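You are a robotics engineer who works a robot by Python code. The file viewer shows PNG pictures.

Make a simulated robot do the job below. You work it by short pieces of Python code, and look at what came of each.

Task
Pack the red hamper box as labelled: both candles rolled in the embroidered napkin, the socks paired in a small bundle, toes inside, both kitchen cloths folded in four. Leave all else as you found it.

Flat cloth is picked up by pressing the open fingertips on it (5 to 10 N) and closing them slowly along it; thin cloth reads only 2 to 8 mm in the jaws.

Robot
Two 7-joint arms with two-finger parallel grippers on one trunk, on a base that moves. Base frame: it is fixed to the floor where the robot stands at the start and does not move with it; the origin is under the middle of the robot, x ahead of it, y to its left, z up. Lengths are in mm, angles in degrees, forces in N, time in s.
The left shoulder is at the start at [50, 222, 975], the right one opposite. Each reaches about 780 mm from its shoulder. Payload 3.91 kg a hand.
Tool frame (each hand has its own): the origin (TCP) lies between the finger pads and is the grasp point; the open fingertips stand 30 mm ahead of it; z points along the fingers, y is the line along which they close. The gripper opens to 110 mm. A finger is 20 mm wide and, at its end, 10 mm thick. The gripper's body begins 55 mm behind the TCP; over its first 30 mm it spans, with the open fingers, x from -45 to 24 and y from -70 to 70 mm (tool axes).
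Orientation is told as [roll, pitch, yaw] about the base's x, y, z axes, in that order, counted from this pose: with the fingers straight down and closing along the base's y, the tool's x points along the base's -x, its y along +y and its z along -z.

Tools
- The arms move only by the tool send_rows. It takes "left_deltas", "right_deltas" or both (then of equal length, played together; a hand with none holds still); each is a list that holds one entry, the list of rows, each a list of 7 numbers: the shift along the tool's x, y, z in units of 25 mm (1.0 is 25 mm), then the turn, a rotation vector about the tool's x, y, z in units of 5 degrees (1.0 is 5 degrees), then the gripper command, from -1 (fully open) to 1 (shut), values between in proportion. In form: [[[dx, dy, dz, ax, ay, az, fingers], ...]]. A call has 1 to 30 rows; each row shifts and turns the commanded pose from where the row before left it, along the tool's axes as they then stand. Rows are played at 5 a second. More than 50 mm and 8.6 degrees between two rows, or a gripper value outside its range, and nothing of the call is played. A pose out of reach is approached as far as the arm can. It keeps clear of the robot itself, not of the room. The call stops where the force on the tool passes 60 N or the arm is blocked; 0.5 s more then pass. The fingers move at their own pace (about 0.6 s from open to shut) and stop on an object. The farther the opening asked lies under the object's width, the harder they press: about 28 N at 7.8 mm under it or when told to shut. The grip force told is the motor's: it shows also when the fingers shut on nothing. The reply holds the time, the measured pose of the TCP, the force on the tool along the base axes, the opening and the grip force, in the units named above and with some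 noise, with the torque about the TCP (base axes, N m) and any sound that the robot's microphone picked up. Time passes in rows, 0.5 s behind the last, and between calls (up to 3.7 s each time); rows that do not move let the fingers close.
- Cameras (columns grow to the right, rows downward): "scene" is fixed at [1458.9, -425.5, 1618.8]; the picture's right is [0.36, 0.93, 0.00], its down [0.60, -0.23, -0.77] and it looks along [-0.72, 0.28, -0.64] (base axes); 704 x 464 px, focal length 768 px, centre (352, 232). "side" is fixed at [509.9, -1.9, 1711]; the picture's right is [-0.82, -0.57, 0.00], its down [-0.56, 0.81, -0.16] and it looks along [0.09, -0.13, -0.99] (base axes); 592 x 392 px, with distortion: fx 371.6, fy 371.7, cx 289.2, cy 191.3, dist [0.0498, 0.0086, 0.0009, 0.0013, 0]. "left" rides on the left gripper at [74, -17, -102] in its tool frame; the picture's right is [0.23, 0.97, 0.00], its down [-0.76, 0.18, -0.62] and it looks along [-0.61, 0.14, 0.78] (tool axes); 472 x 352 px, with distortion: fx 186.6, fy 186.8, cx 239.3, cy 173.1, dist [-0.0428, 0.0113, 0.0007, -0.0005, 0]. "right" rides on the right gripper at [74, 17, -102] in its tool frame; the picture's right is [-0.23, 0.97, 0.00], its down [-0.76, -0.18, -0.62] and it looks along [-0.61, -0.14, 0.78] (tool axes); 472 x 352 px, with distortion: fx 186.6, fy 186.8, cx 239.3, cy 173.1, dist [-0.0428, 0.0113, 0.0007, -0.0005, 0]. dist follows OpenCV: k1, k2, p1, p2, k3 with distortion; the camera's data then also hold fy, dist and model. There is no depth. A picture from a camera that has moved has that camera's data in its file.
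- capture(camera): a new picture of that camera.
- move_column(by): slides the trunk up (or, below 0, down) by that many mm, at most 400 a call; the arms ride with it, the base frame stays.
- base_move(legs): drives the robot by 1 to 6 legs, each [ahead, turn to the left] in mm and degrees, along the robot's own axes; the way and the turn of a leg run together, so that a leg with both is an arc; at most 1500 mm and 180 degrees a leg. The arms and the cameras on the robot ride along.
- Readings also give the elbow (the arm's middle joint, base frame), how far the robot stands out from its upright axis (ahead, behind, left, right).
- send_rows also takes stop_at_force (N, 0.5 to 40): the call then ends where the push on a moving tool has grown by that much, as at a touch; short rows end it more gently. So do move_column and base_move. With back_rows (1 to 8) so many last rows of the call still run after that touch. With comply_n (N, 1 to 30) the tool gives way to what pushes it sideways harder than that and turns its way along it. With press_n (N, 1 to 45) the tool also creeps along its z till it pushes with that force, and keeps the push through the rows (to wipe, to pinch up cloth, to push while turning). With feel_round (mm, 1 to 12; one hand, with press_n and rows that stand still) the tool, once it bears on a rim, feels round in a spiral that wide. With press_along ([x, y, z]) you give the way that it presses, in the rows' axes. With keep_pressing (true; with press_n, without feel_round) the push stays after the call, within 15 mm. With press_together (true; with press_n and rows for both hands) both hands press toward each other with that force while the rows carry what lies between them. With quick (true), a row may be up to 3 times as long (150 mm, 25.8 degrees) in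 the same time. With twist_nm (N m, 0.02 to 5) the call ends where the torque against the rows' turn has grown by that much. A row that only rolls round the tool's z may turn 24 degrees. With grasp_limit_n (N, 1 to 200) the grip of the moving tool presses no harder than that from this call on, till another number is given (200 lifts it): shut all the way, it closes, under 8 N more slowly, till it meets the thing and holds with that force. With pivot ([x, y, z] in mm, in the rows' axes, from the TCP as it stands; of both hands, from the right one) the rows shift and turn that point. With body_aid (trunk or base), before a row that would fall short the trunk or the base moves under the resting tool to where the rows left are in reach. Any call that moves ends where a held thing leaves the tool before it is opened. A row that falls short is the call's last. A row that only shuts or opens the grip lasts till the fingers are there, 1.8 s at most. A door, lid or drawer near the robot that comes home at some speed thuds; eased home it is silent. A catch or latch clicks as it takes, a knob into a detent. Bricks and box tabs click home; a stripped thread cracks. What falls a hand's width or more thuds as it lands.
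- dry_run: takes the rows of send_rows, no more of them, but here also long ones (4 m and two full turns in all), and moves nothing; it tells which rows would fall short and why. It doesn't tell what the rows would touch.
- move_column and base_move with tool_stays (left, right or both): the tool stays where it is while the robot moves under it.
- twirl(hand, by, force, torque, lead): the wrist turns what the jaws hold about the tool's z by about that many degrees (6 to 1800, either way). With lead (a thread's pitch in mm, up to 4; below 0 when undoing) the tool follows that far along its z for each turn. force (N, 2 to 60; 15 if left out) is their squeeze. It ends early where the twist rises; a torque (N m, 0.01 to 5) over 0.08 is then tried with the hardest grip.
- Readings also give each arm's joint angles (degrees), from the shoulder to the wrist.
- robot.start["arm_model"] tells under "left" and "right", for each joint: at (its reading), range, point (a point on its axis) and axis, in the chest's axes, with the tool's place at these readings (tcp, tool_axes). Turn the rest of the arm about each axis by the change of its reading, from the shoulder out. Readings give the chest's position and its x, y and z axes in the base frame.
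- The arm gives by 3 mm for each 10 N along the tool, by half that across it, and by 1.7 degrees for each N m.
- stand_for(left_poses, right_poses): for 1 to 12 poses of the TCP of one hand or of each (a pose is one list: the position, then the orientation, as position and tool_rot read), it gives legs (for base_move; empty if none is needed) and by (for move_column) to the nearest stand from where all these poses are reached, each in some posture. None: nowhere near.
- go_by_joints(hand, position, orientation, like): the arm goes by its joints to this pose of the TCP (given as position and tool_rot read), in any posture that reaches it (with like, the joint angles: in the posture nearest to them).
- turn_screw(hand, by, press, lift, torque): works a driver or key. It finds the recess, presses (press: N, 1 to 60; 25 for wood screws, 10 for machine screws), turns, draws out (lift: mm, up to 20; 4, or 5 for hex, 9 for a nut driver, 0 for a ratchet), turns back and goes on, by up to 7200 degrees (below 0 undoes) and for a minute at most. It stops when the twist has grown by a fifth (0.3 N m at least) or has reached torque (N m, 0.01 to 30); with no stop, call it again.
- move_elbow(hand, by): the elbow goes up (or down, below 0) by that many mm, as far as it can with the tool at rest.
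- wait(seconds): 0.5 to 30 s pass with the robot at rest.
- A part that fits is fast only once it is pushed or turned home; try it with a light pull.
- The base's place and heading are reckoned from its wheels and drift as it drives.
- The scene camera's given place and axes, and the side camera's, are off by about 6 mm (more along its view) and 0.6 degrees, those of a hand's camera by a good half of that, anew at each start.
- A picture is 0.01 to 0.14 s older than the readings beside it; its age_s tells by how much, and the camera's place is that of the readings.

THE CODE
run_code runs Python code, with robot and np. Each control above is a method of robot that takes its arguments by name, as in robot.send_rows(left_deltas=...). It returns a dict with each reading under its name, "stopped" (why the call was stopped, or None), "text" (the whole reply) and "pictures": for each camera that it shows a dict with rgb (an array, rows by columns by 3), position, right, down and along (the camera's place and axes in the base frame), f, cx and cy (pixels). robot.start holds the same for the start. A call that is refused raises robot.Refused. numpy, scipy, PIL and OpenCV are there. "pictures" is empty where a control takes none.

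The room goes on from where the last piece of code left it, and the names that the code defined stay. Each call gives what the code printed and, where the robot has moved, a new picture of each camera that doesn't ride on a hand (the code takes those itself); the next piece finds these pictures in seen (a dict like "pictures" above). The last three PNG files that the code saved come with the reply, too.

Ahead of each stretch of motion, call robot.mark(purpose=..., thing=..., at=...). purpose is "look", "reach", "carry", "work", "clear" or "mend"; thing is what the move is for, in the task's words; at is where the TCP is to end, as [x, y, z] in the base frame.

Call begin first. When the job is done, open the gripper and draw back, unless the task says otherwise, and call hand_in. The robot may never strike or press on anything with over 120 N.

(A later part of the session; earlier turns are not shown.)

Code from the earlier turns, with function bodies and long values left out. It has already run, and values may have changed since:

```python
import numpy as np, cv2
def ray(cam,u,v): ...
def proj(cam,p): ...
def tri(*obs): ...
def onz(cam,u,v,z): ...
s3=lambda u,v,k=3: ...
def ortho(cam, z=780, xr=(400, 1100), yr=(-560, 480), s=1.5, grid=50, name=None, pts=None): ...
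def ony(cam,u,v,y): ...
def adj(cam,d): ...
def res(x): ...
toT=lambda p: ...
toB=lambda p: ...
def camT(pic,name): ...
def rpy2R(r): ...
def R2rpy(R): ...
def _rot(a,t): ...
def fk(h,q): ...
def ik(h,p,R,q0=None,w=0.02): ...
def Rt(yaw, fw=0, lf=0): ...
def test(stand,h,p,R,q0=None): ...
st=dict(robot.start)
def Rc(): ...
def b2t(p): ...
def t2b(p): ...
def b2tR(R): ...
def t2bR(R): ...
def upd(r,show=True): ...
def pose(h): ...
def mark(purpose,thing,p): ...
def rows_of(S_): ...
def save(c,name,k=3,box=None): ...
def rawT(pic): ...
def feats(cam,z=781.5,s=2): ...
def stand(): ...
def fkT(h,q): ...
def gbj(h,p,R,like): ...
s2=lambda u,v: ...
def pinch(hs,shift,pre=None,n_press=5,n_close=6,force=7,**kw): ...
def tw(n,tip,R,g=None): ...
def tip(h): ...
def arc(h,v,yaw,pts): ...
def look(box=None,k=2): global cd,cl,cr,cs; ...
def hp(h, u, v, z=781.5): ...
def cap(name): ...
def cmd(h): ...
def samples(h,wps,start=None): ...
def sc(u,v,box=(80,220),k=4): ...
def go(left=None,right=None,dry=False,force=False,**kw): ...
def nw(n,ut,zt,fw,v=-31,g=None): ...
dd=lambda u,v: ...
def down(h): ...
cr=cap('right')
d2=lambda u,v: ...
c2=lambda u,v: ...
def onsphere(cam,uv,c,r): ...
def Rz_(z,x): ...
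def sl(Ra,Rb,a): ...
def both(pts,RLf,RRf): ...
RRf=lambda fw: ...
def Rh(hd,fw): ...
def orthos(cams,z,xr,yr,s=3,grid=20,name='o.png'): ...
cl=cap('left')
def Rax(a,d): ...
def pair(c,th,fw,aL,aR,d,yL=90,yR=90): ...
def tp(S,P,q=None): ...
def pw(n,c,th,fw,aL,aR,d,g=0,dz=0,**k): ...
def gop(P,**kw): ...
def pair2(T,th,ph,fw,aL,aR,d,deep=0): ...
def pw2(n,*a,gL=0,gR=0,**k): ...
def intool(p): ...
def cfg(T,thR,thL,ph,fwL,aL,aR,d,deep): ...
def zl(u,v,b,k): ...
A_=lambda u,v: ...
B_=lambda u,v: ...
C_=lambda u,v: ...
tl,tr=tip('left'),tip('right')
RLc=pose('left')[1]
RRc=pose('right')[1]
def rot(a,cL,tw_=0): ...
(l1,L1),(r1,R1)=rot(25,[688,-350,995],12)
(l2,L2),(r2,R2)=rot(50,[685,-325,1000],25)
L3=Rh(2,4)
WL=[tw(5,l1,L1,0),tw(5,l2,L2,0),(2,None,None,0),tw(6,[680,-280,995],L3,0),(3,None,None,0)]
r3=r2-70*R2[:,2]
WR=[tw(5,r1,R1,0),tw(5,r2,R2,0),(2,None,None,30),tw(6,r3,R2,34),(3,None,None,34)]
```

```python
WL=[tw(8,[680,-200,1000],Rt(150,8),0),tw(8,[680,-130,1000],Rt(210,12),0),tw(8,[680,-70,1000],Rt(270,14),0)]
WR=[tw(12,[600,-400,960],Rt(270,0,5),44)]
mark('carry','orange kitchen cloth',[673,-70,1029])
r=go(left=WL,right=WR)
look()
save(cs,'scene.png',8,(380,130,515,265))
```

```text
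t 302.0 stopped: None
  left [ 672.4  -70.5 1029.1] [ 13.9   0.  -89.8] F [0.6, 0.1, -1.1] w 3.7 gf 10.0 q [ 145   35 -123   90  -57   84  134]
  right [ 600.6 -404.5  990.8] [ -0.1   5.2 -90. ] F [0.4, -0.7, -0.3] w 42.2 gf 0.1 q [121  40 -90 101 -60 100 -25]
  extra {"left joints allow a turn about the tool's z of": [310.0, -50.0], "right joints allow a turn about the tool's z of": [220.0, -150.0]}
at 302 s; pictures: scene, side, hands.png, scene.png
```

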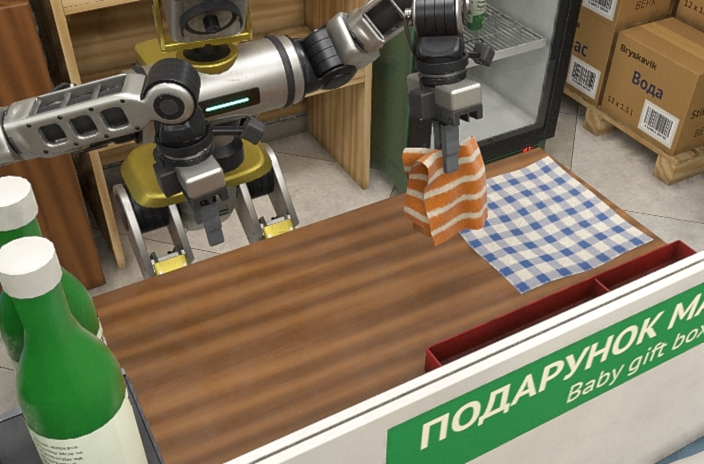

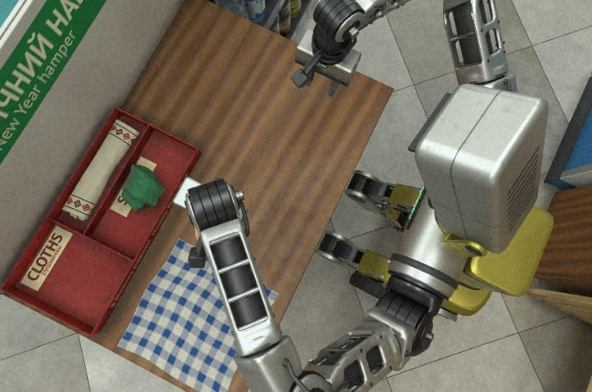

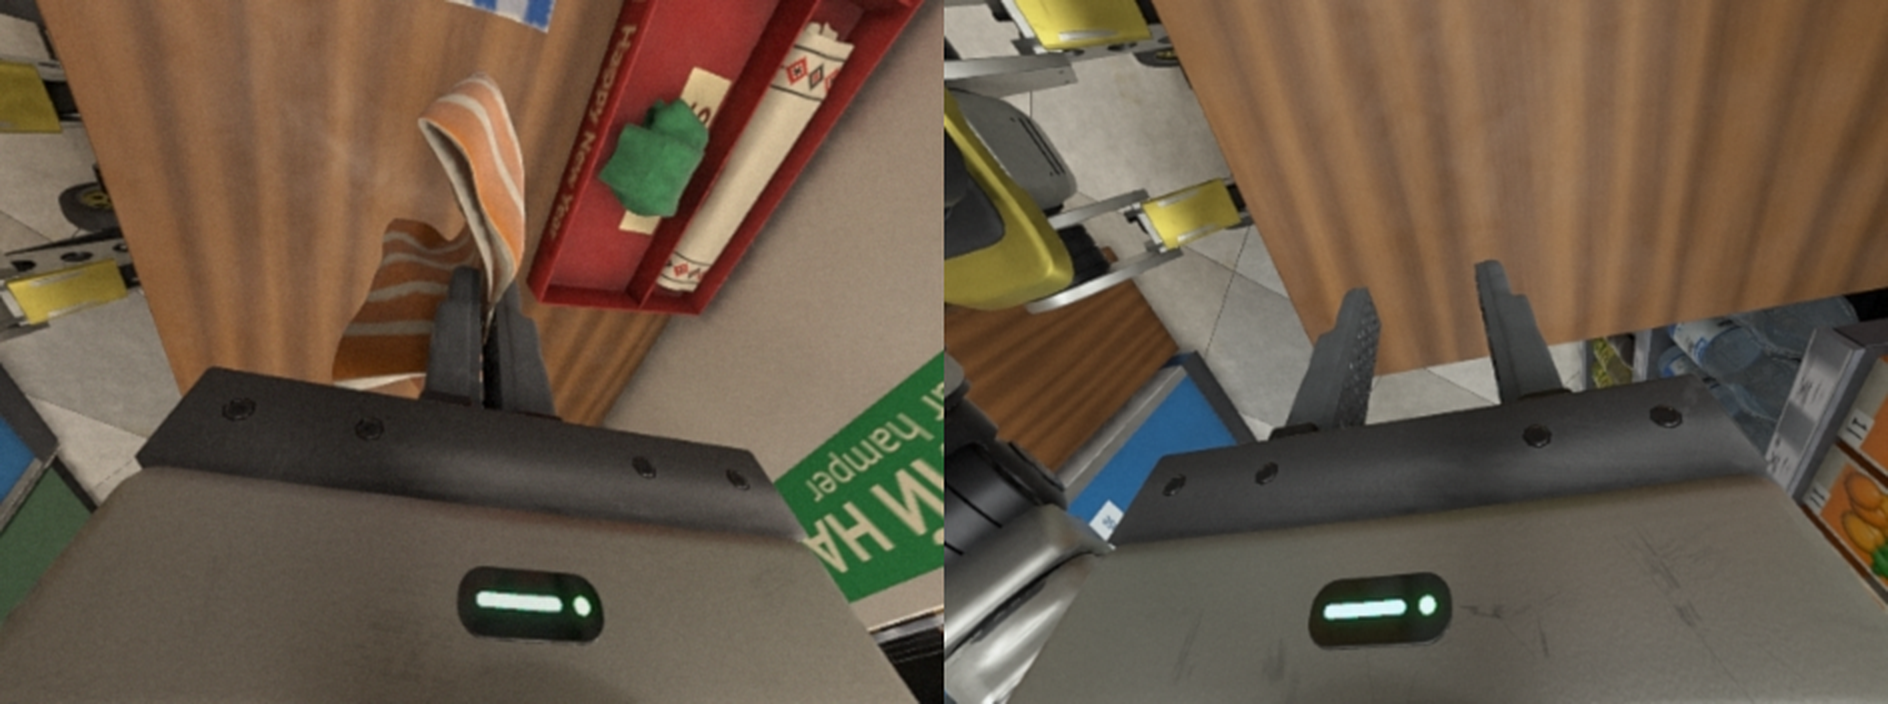

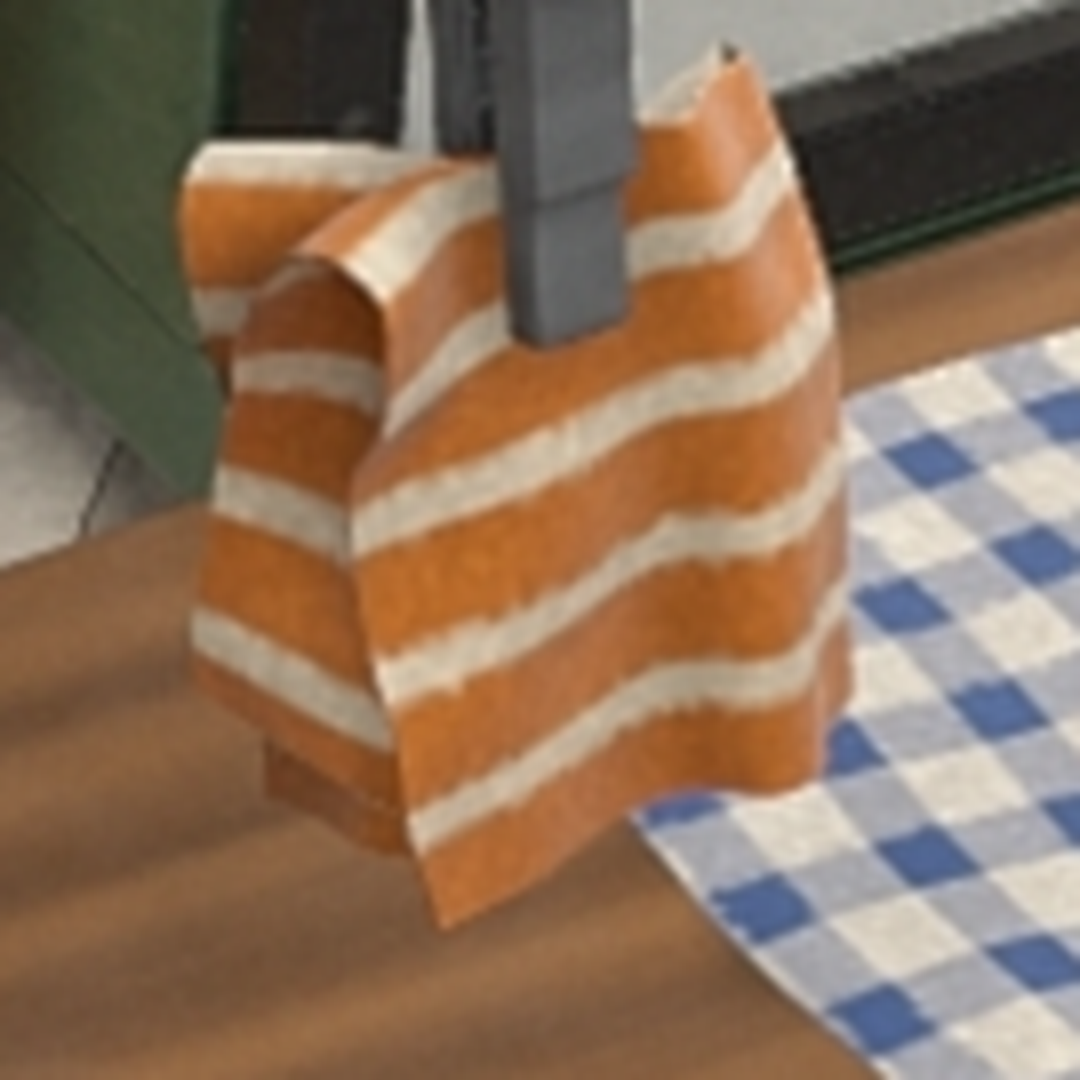

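```python
look()
save(cs,'scene.png',8,(380,130,515,265))
save(cl,'a.png',6,(140,20,320,210))
```

```text
at 303 s; pictures: hands.png, scene.png, a.png
```

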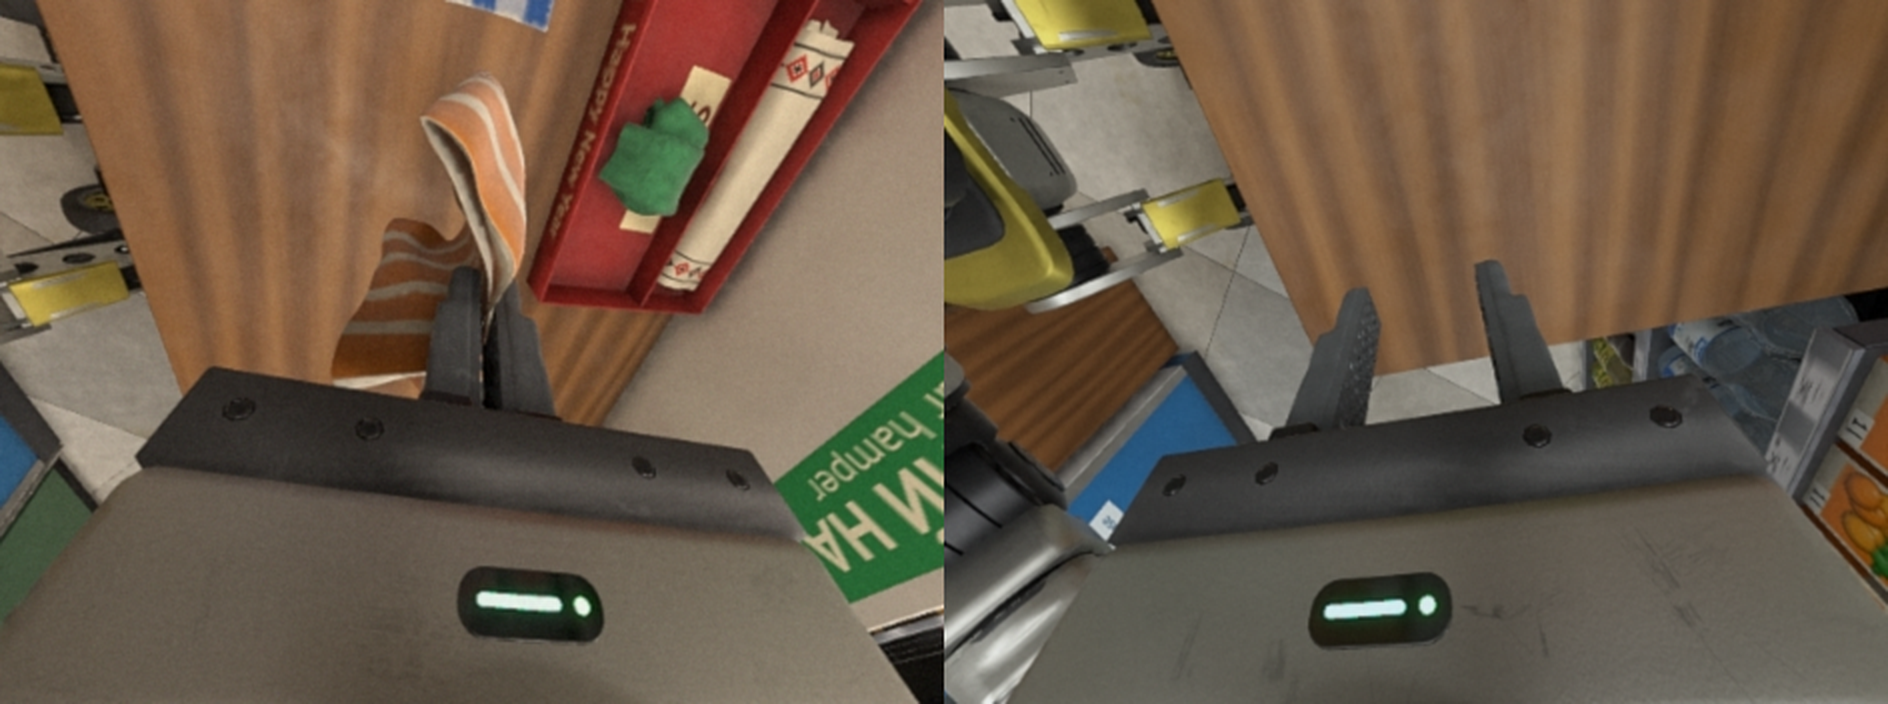

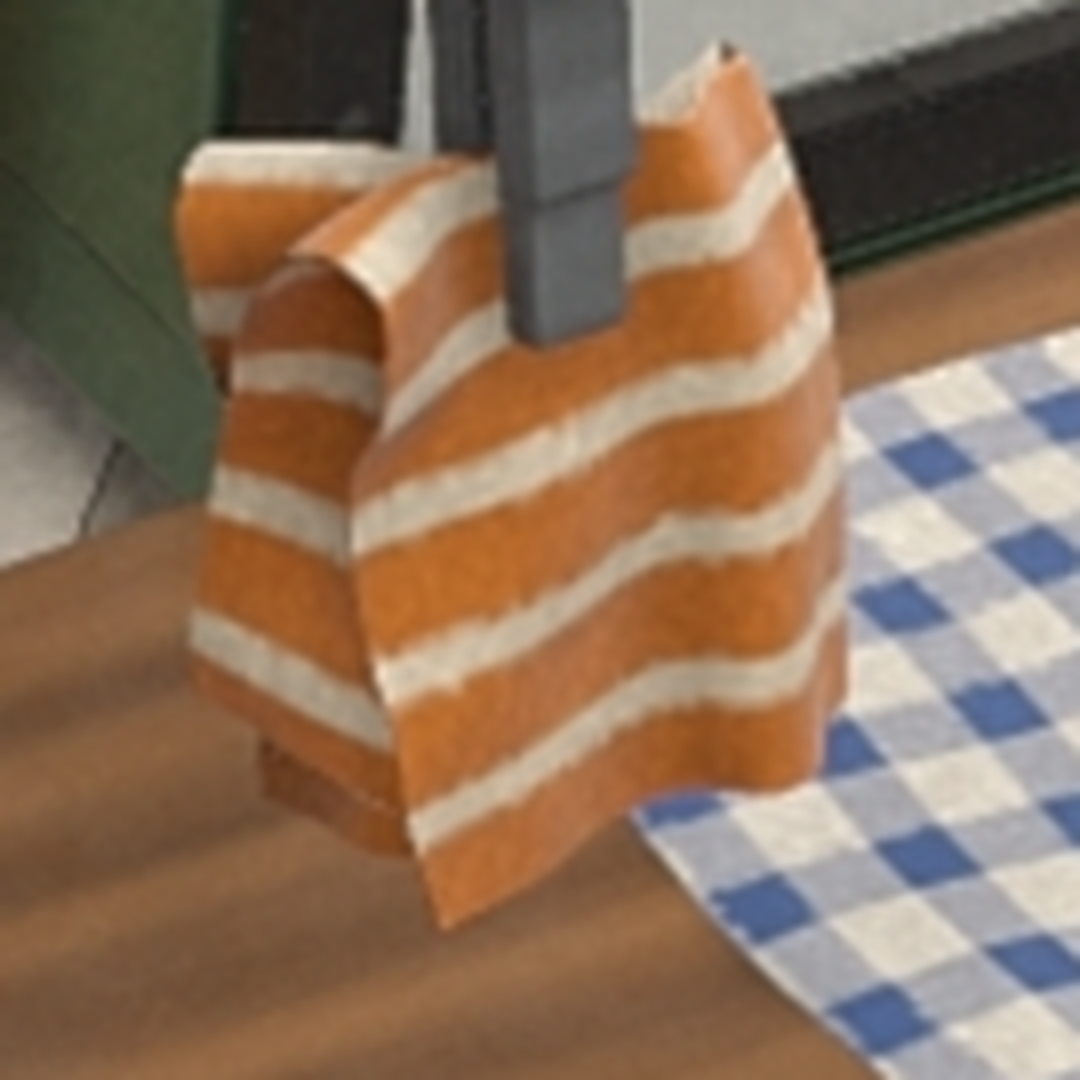

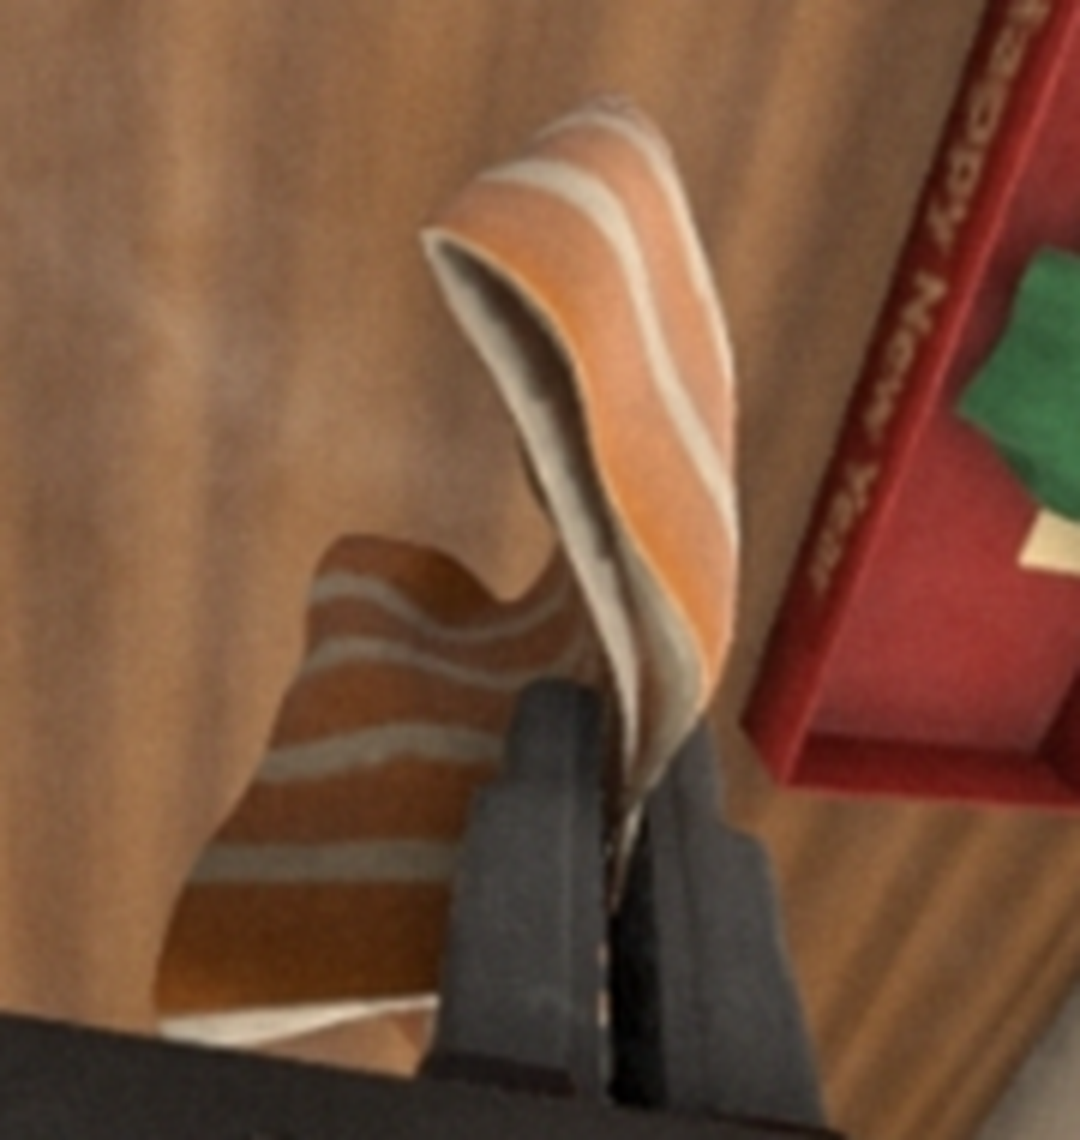

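```python
print(stand())
mark('carry','orange kitchen cloth',[766,183,1029])
r=upd(robot.base_move(legs=[[0,69.5],[270,0],[0,-69.8]]))
print(stand())
look()
save(cd,'side.png',2)
```

```text
(np.float64(206.4871396790072), np.float64(-263.17704951436), np.float64(0.2627077852230179), np.float64(974.8))
t 312.0 stopped: stopped in leg 2: the robot was blocked (the scanner: something stands in the base's way); the commanded pose is now the measured one
  left [ 240.1  412.9 1029.8] [ 13.9   0.1 -19.2] F [-0.7, 1.1, -0.4] w 3.7 gf 10.0 q [ 145   34 -123   90  -57   84  134]
  right [530.5 233.6 990.7] [ -0.1   5.2 -19.5] F [-0.9, -0.7, 1.2] w 42.2 gf 0.1 q [121  40 -90 101 -60 100 -25]
  extra {'stops so far': 1, 'stopped in leg 2': "the robot was blocked (the scanner: something stands in the base's way); the commanded pose is now the measured one"}
(np.float64(265.8580186231133), np.float64(-90.4115763045653), np.float64(70.7282373748557), np.float64(974.8))
at 312 s; pictures: scene, side, hands.png, side.png
```

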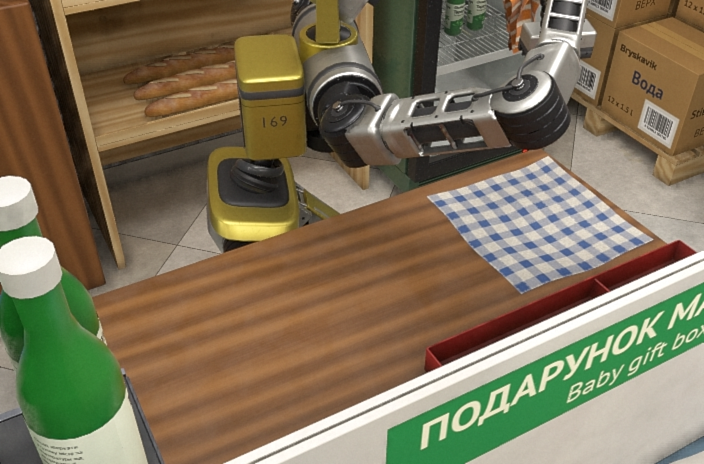

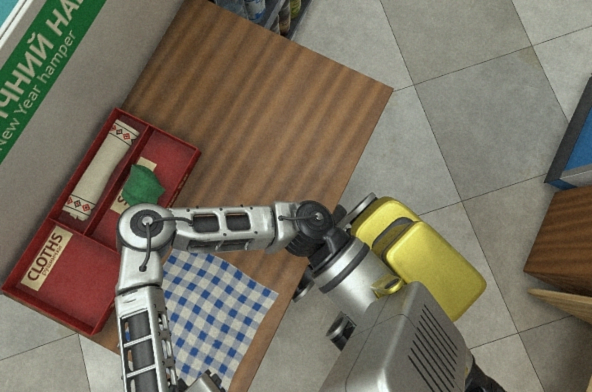

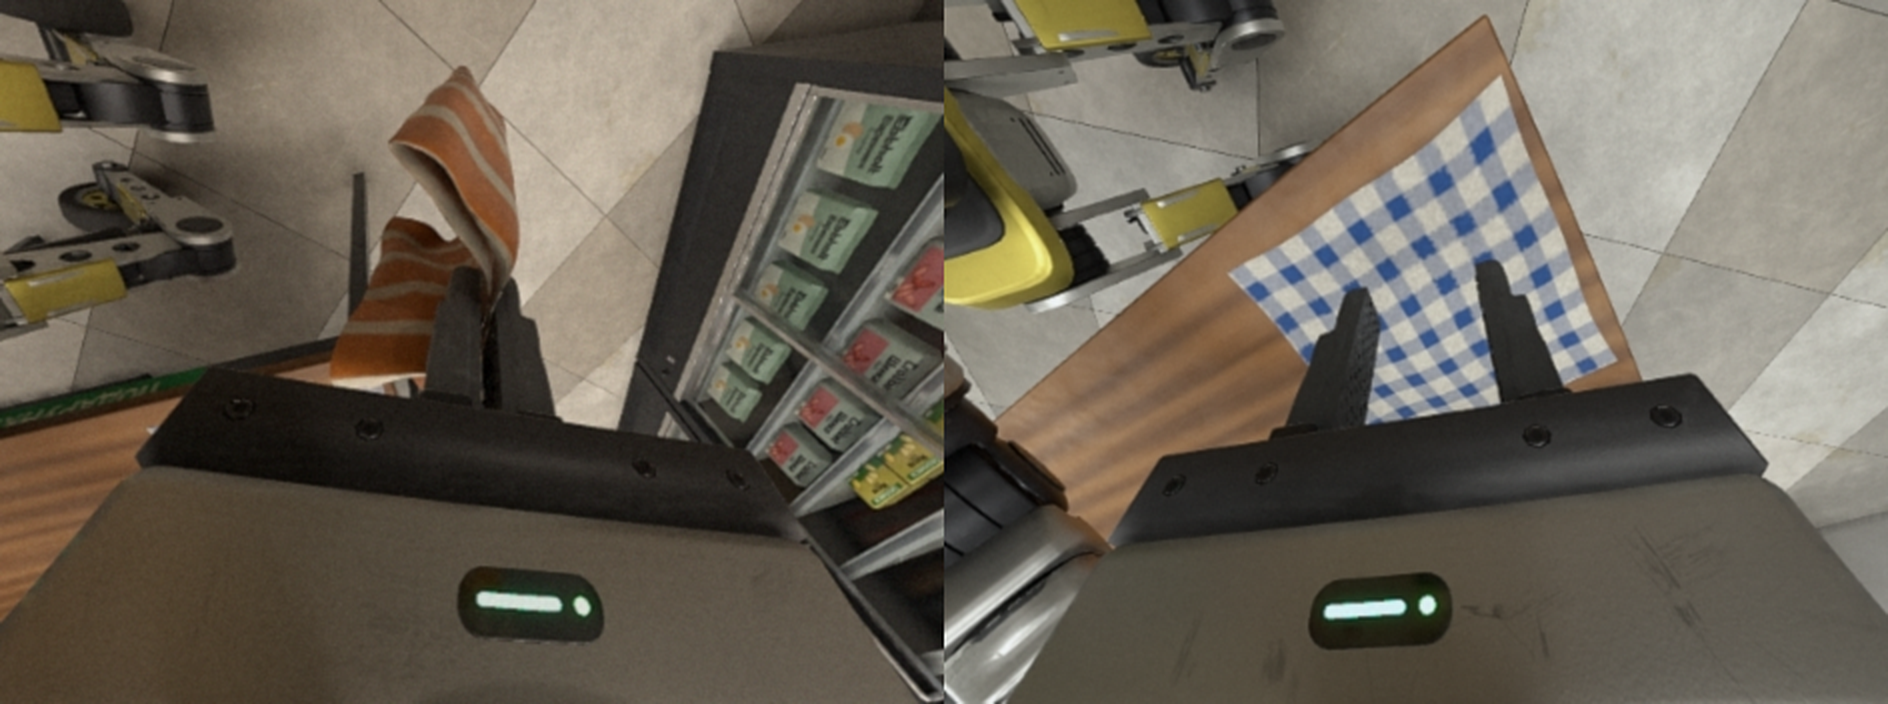

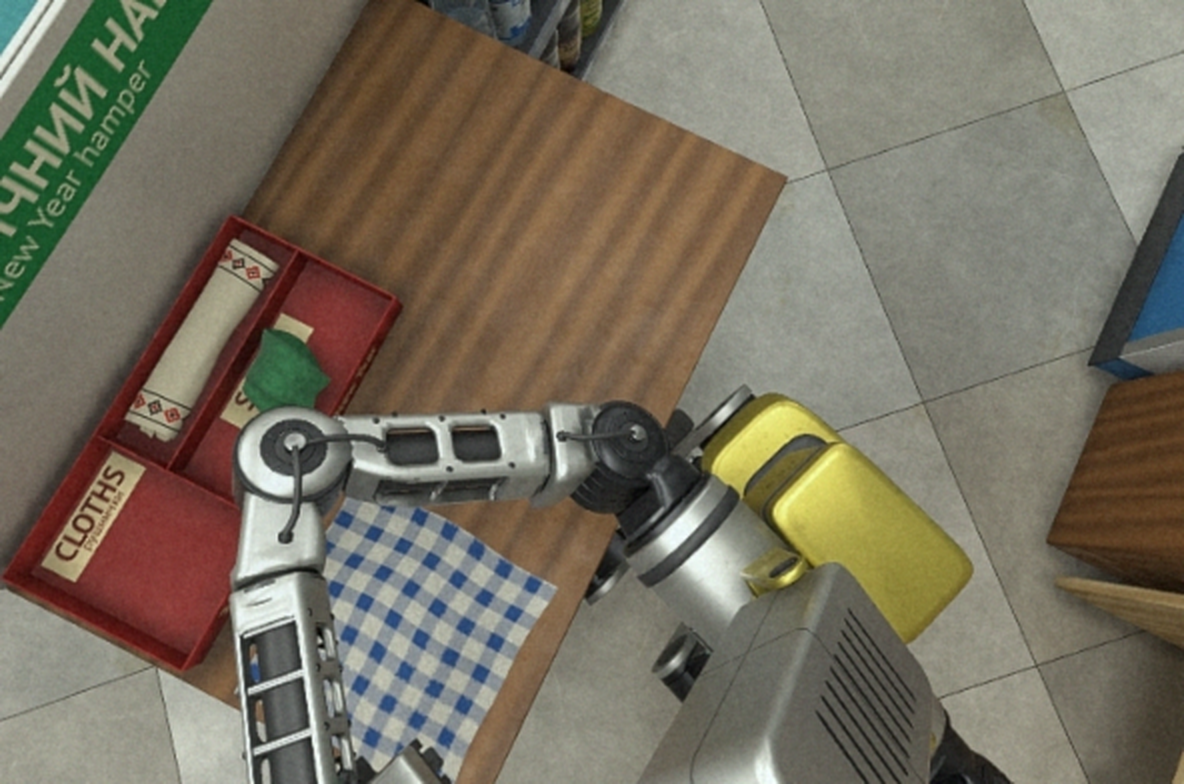

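```python
mark('carry','orange kitchen cloth',[778,125,1029])
r=upd(robot.base_move(legs=[[0,-24],[52,-46.7]]))
print(stand())
look()
save(cd,'side.png',2)
```

```text
t 315.6 stopped: stopped in leg 1: the robot was blocked (the scanner: something stands in the base's way); the commanded pose is now the measured one
  left [ 271.2  413.5 1029.9] [ 13.9   0.1 -23. ] F [-0.6, 0.8, 0.7] w 3.7 gf 9.5 q [ 146   35 -123   90  -57   85  134]
  right [549.6 216.5 991.2] [ -0.1   5.2 -23.4] F [0.4, -0.8, 0.2] w 42.2 gf 0.1 q [121  40 -90 100 -60 100 -25]
  extra {'the trunk leant on something, up to 16 N': '', 'stops so far': 2, 'stopped in leg 1': "the robot was blocked (the scanner: something stands in the base's way); the commanded pose is now the measured one"}
(np.float64(265.4879836850641), np.float64(-90.16043064041213), np.float64(66.83632370188255), np.float64(975.0))
at 316 s; pictures: scene, side, hands.png, side.png
```

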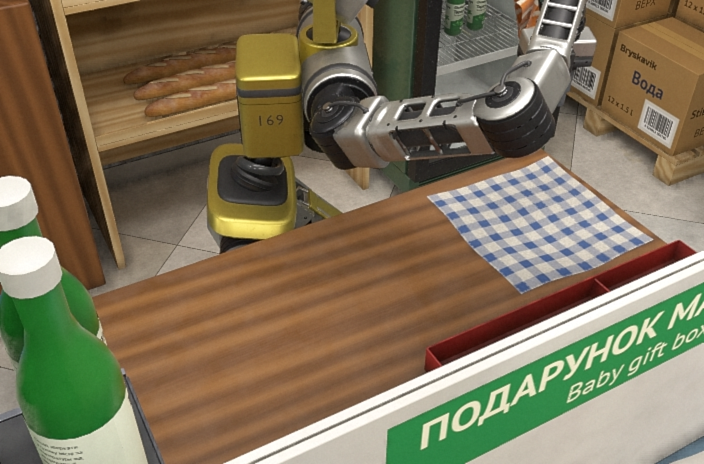

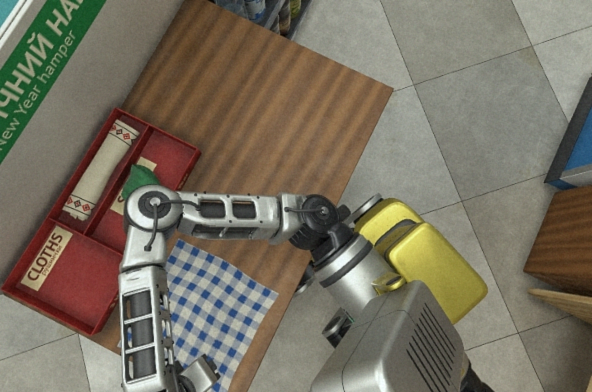

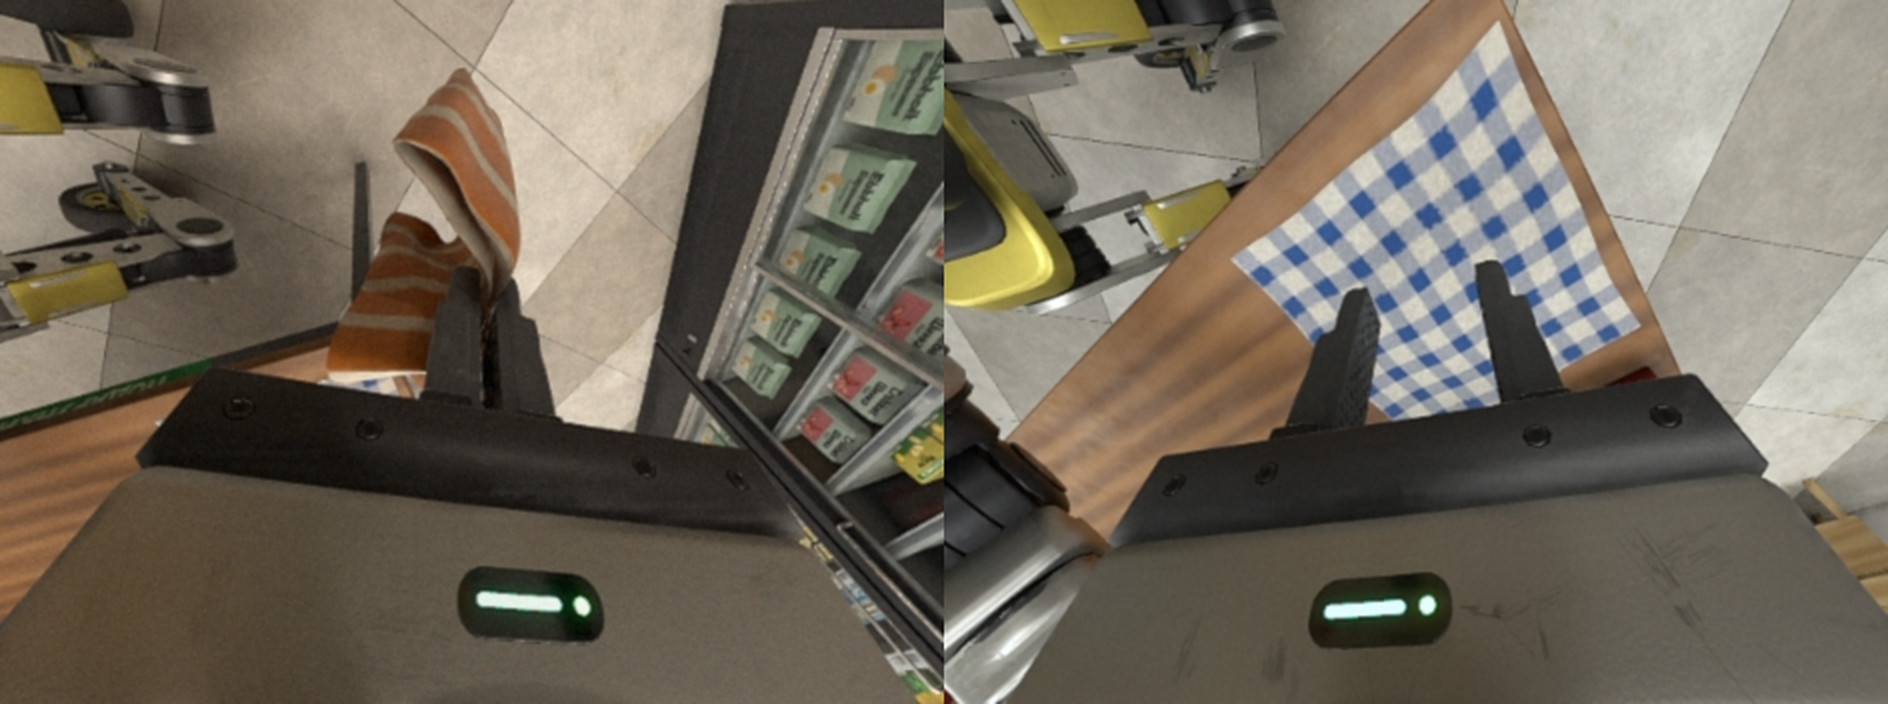

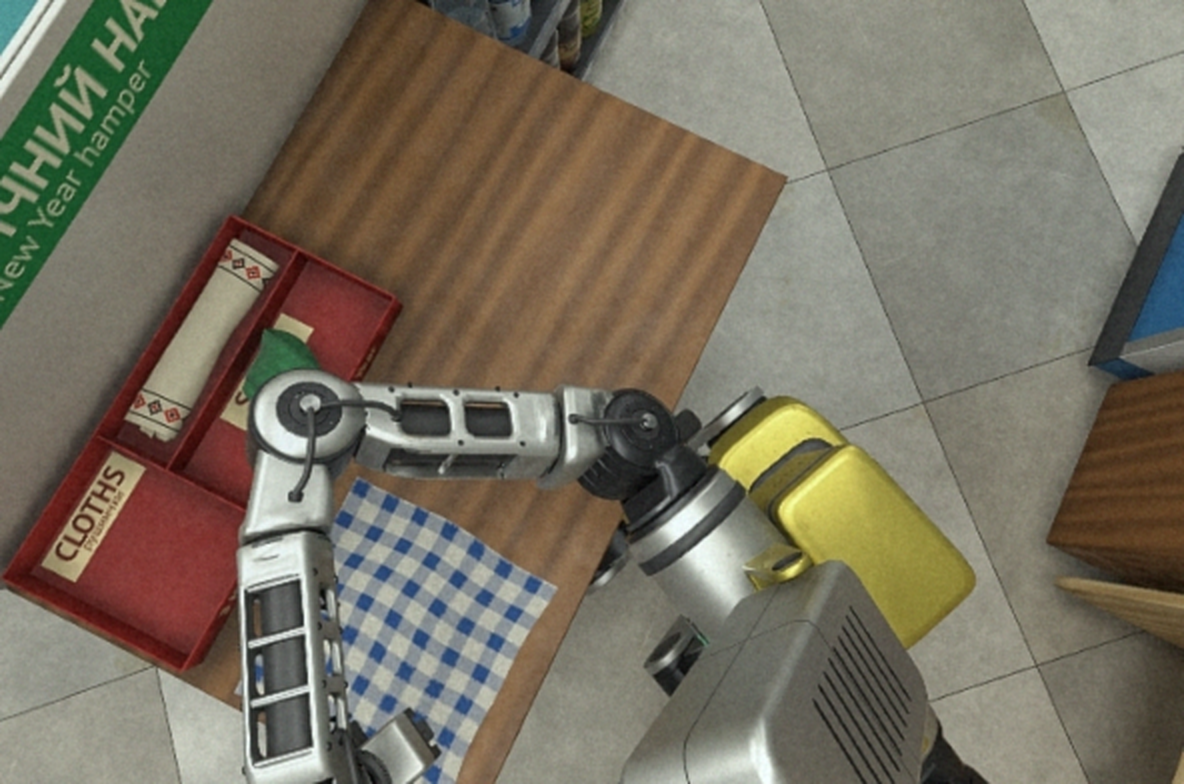

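```python
for n,px in [('cabinet corner',(103,285)),('shelf side',(122,266)),('shelf side2',(364,186)),('fridge',(405,192))]:
    print(n,onz(cs,*px,0).round())
for px in [(362,2),(330,160),(318,215)]:
    print('case base',onz(cl,*px,0).round())
print('leg foot',onz(cl,180,82,0).round())
print(b2t(st['left_elbow']).round(),b2t(st['right_elbow']).round(),st['stands out'])
orthos([cs,cd],0,(-700,700),(-900,1000),s=0.5,grid=100,name='o.png')
```

```text
cabinet corner [-452. -465.    0.]
shelf side [-509. -391.    0.]
shelf side2 [-522.  482.    0.]
fridge [-424.  593.    0.]
case base [ 303. 1339.    0.]
case base [1413. 1347.    0.]
case base [2334. 1353.    0.]
leg foot [471. 294.   0.]
[  -2.  245. 1178.] [ 733.  -11. 1098.] [510.0, 290.0, 450.0, 460.0]
at 316 s; pictures: o.png
```

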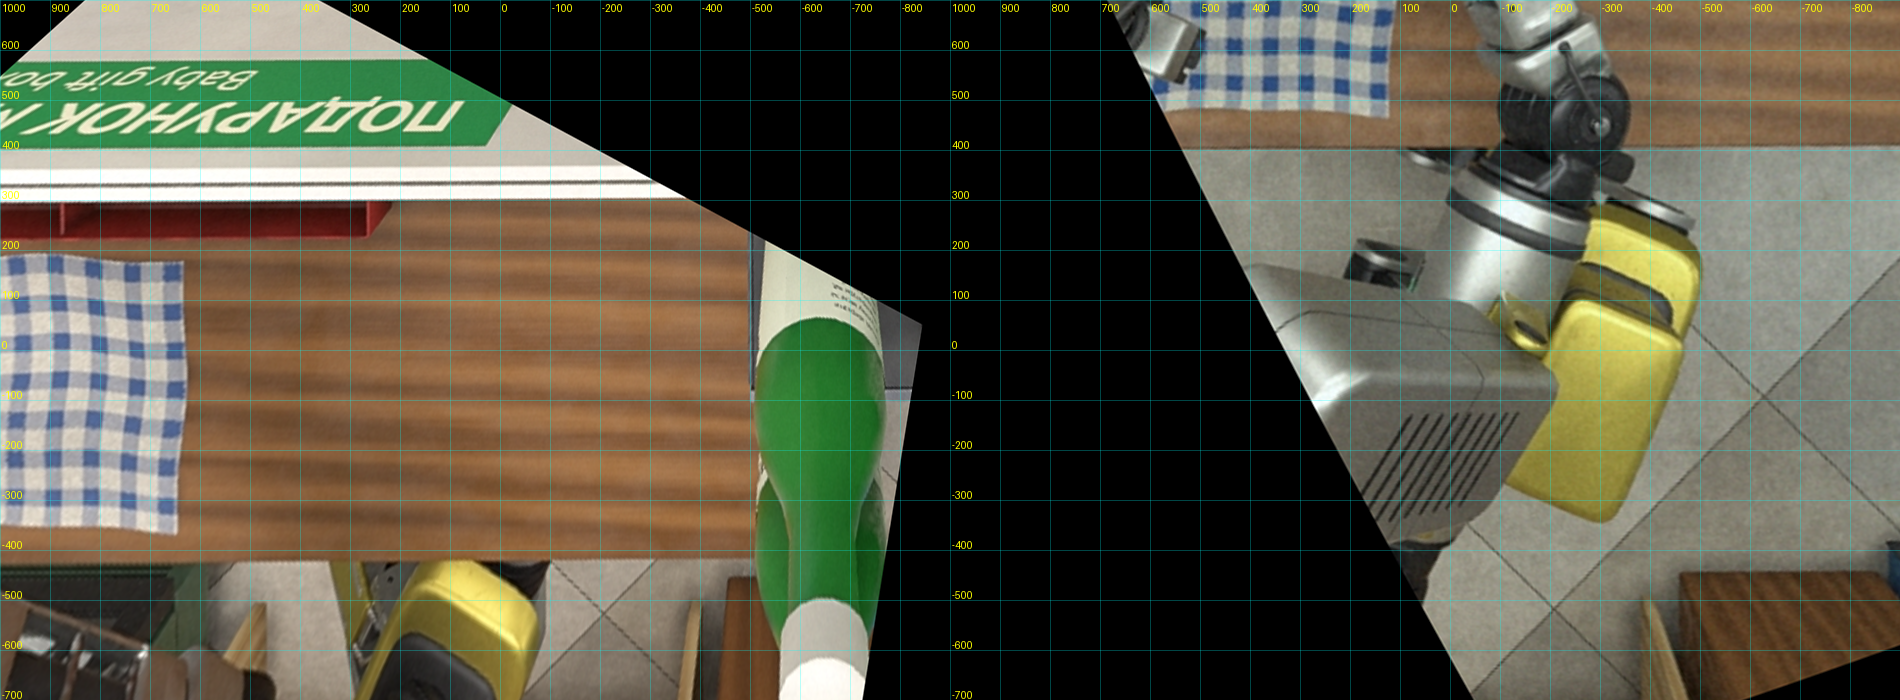

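```python
save(cl,'a.png',6,(0,100,200,240))
save(cr,'b.png',5,(0,0,220,180))
def onu(c,x,y,u0):
    o,d=ray(c,x,y);return o+d*(u0-o[0])/d[0]
print(cl['position'].round(),cr['position'].round())
for px in [(2,208),(2,219),(60,190),(60,200),(100,181),(100,186),(130,171),(130,176),(160,162),(160,167)]:
    print(px,onu(cl,*px,450).round())
```

```text
[ 189.  405. 1124.] [ 496.  255. 1099.]
(2, 208) [ 450. -139.  732.]
(2, 219) [ 450. -109.  774.]
(60, 190) [450.  -1. 726.]
(60, 200) [450.  18. 766.]
(100, 181) [450. 104. 737.]
(100, 186) [450. 110. 757.]
(130, 171) [450. 177. 731.]
(130, 176) [450. 181. 752.]
(160, 162) [450. 253. 730.]
(160, 167) [450. 254. 750.]
at 316 s; pictures: a.png, b.png
```

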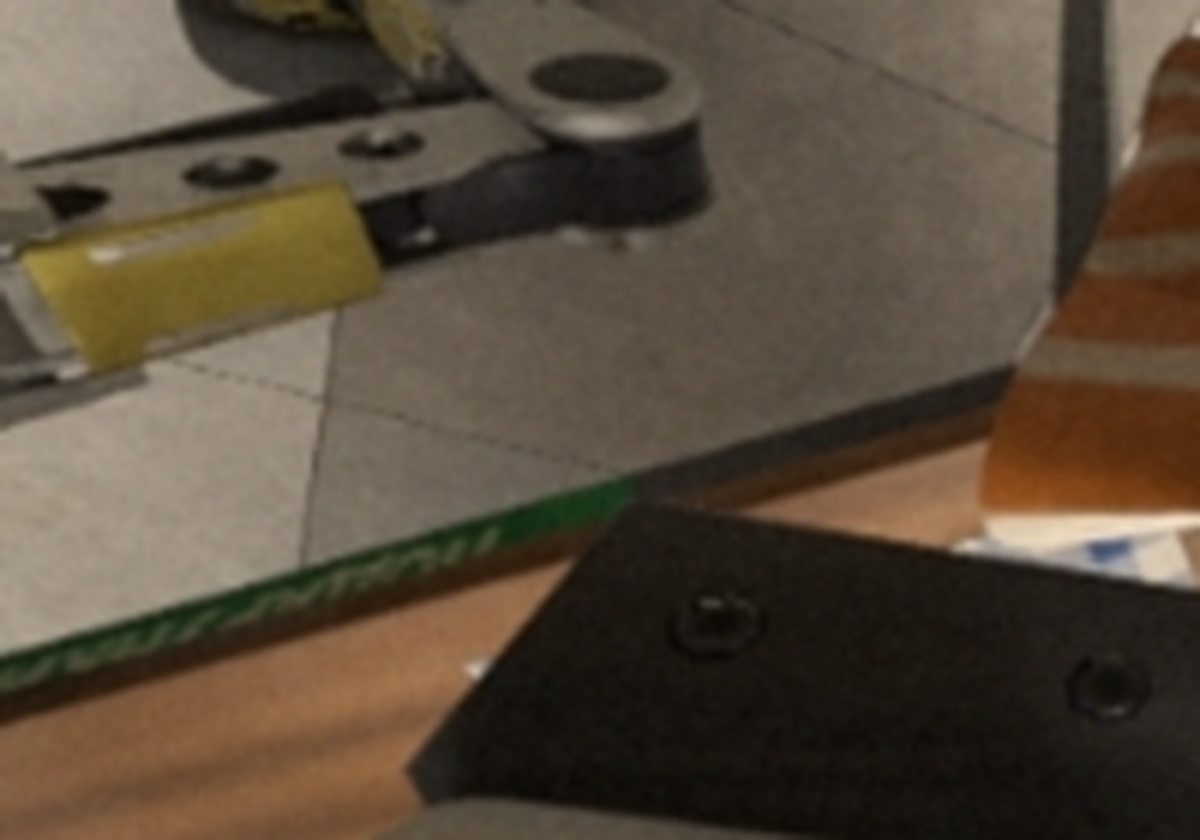

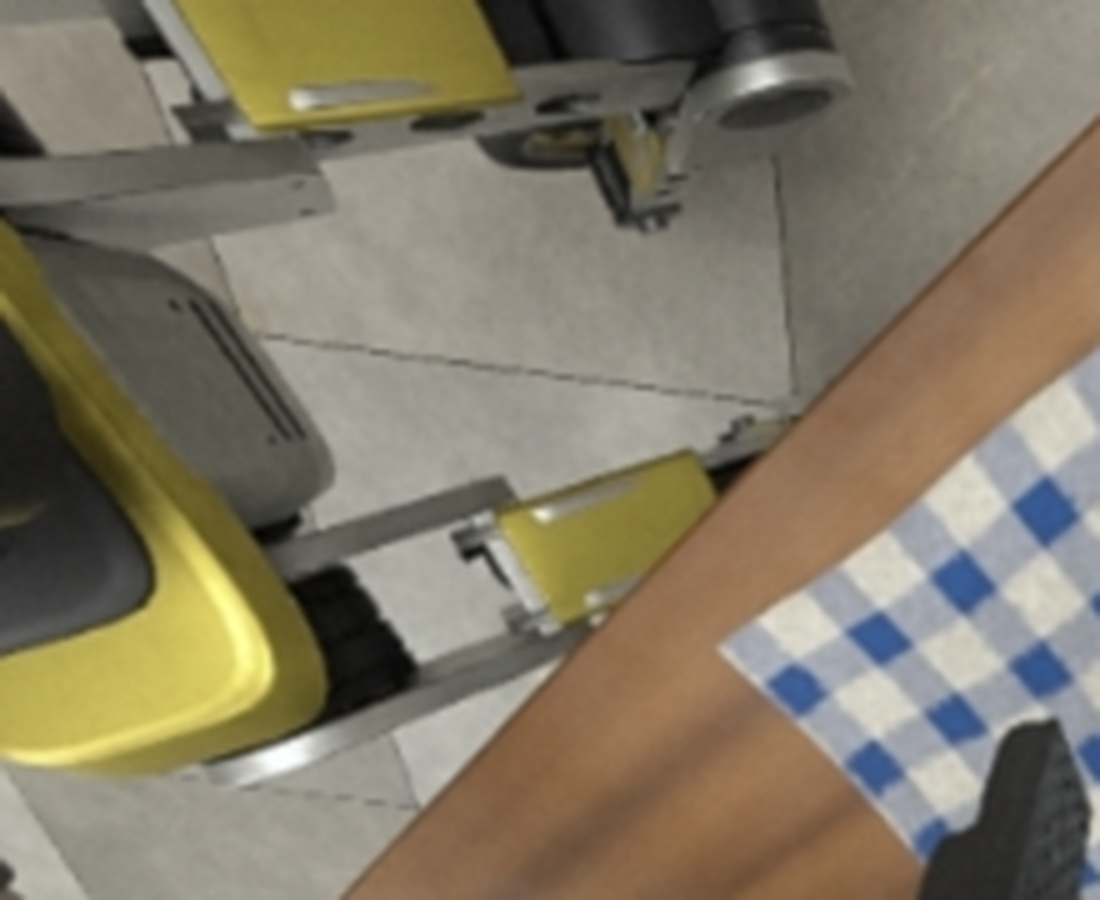

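```python
look()
save(cs,'scene.png',5,(190,60,450,270))
save(cd,'side.png',6,(270,170,450,360))
save(cl,'a.png',4,(0,0,260,240))
for a_,b_ in [((95,43),(120,20)),]: pass
print('left knee',tri((cl,97,48),(cd,340,320),(cr,157,14)))
print('right knee',tri((cl,100,115),(cd,303,285)))
print({k:v for k,v in st.items() if 'chest' in k or 'base' in k or 'trunk' in k or 'column' in k})
```

```text
left knee (array([223.32457288,  78.49389426, 260.19722379]), [9.4, 4.3, 6.5])
right knee (array([410.37348401,  17.05812222, 385.75491755]), [0.4, 0.4])
{'trunk travel left (down, up)': [-217.0, 266.0], 'chest position': [272.9, -60.6, 975.0], 'chest axes': [[0.2683, 0.9633, -0.0001], [-0.9633, 0.2683, -0.0008], [-0.0007, 0.0003, 1.0]], 'the trunk leant on something, up to 16 N': ''}
at 318 s; pictures: scene.png, side.png, a.png
```

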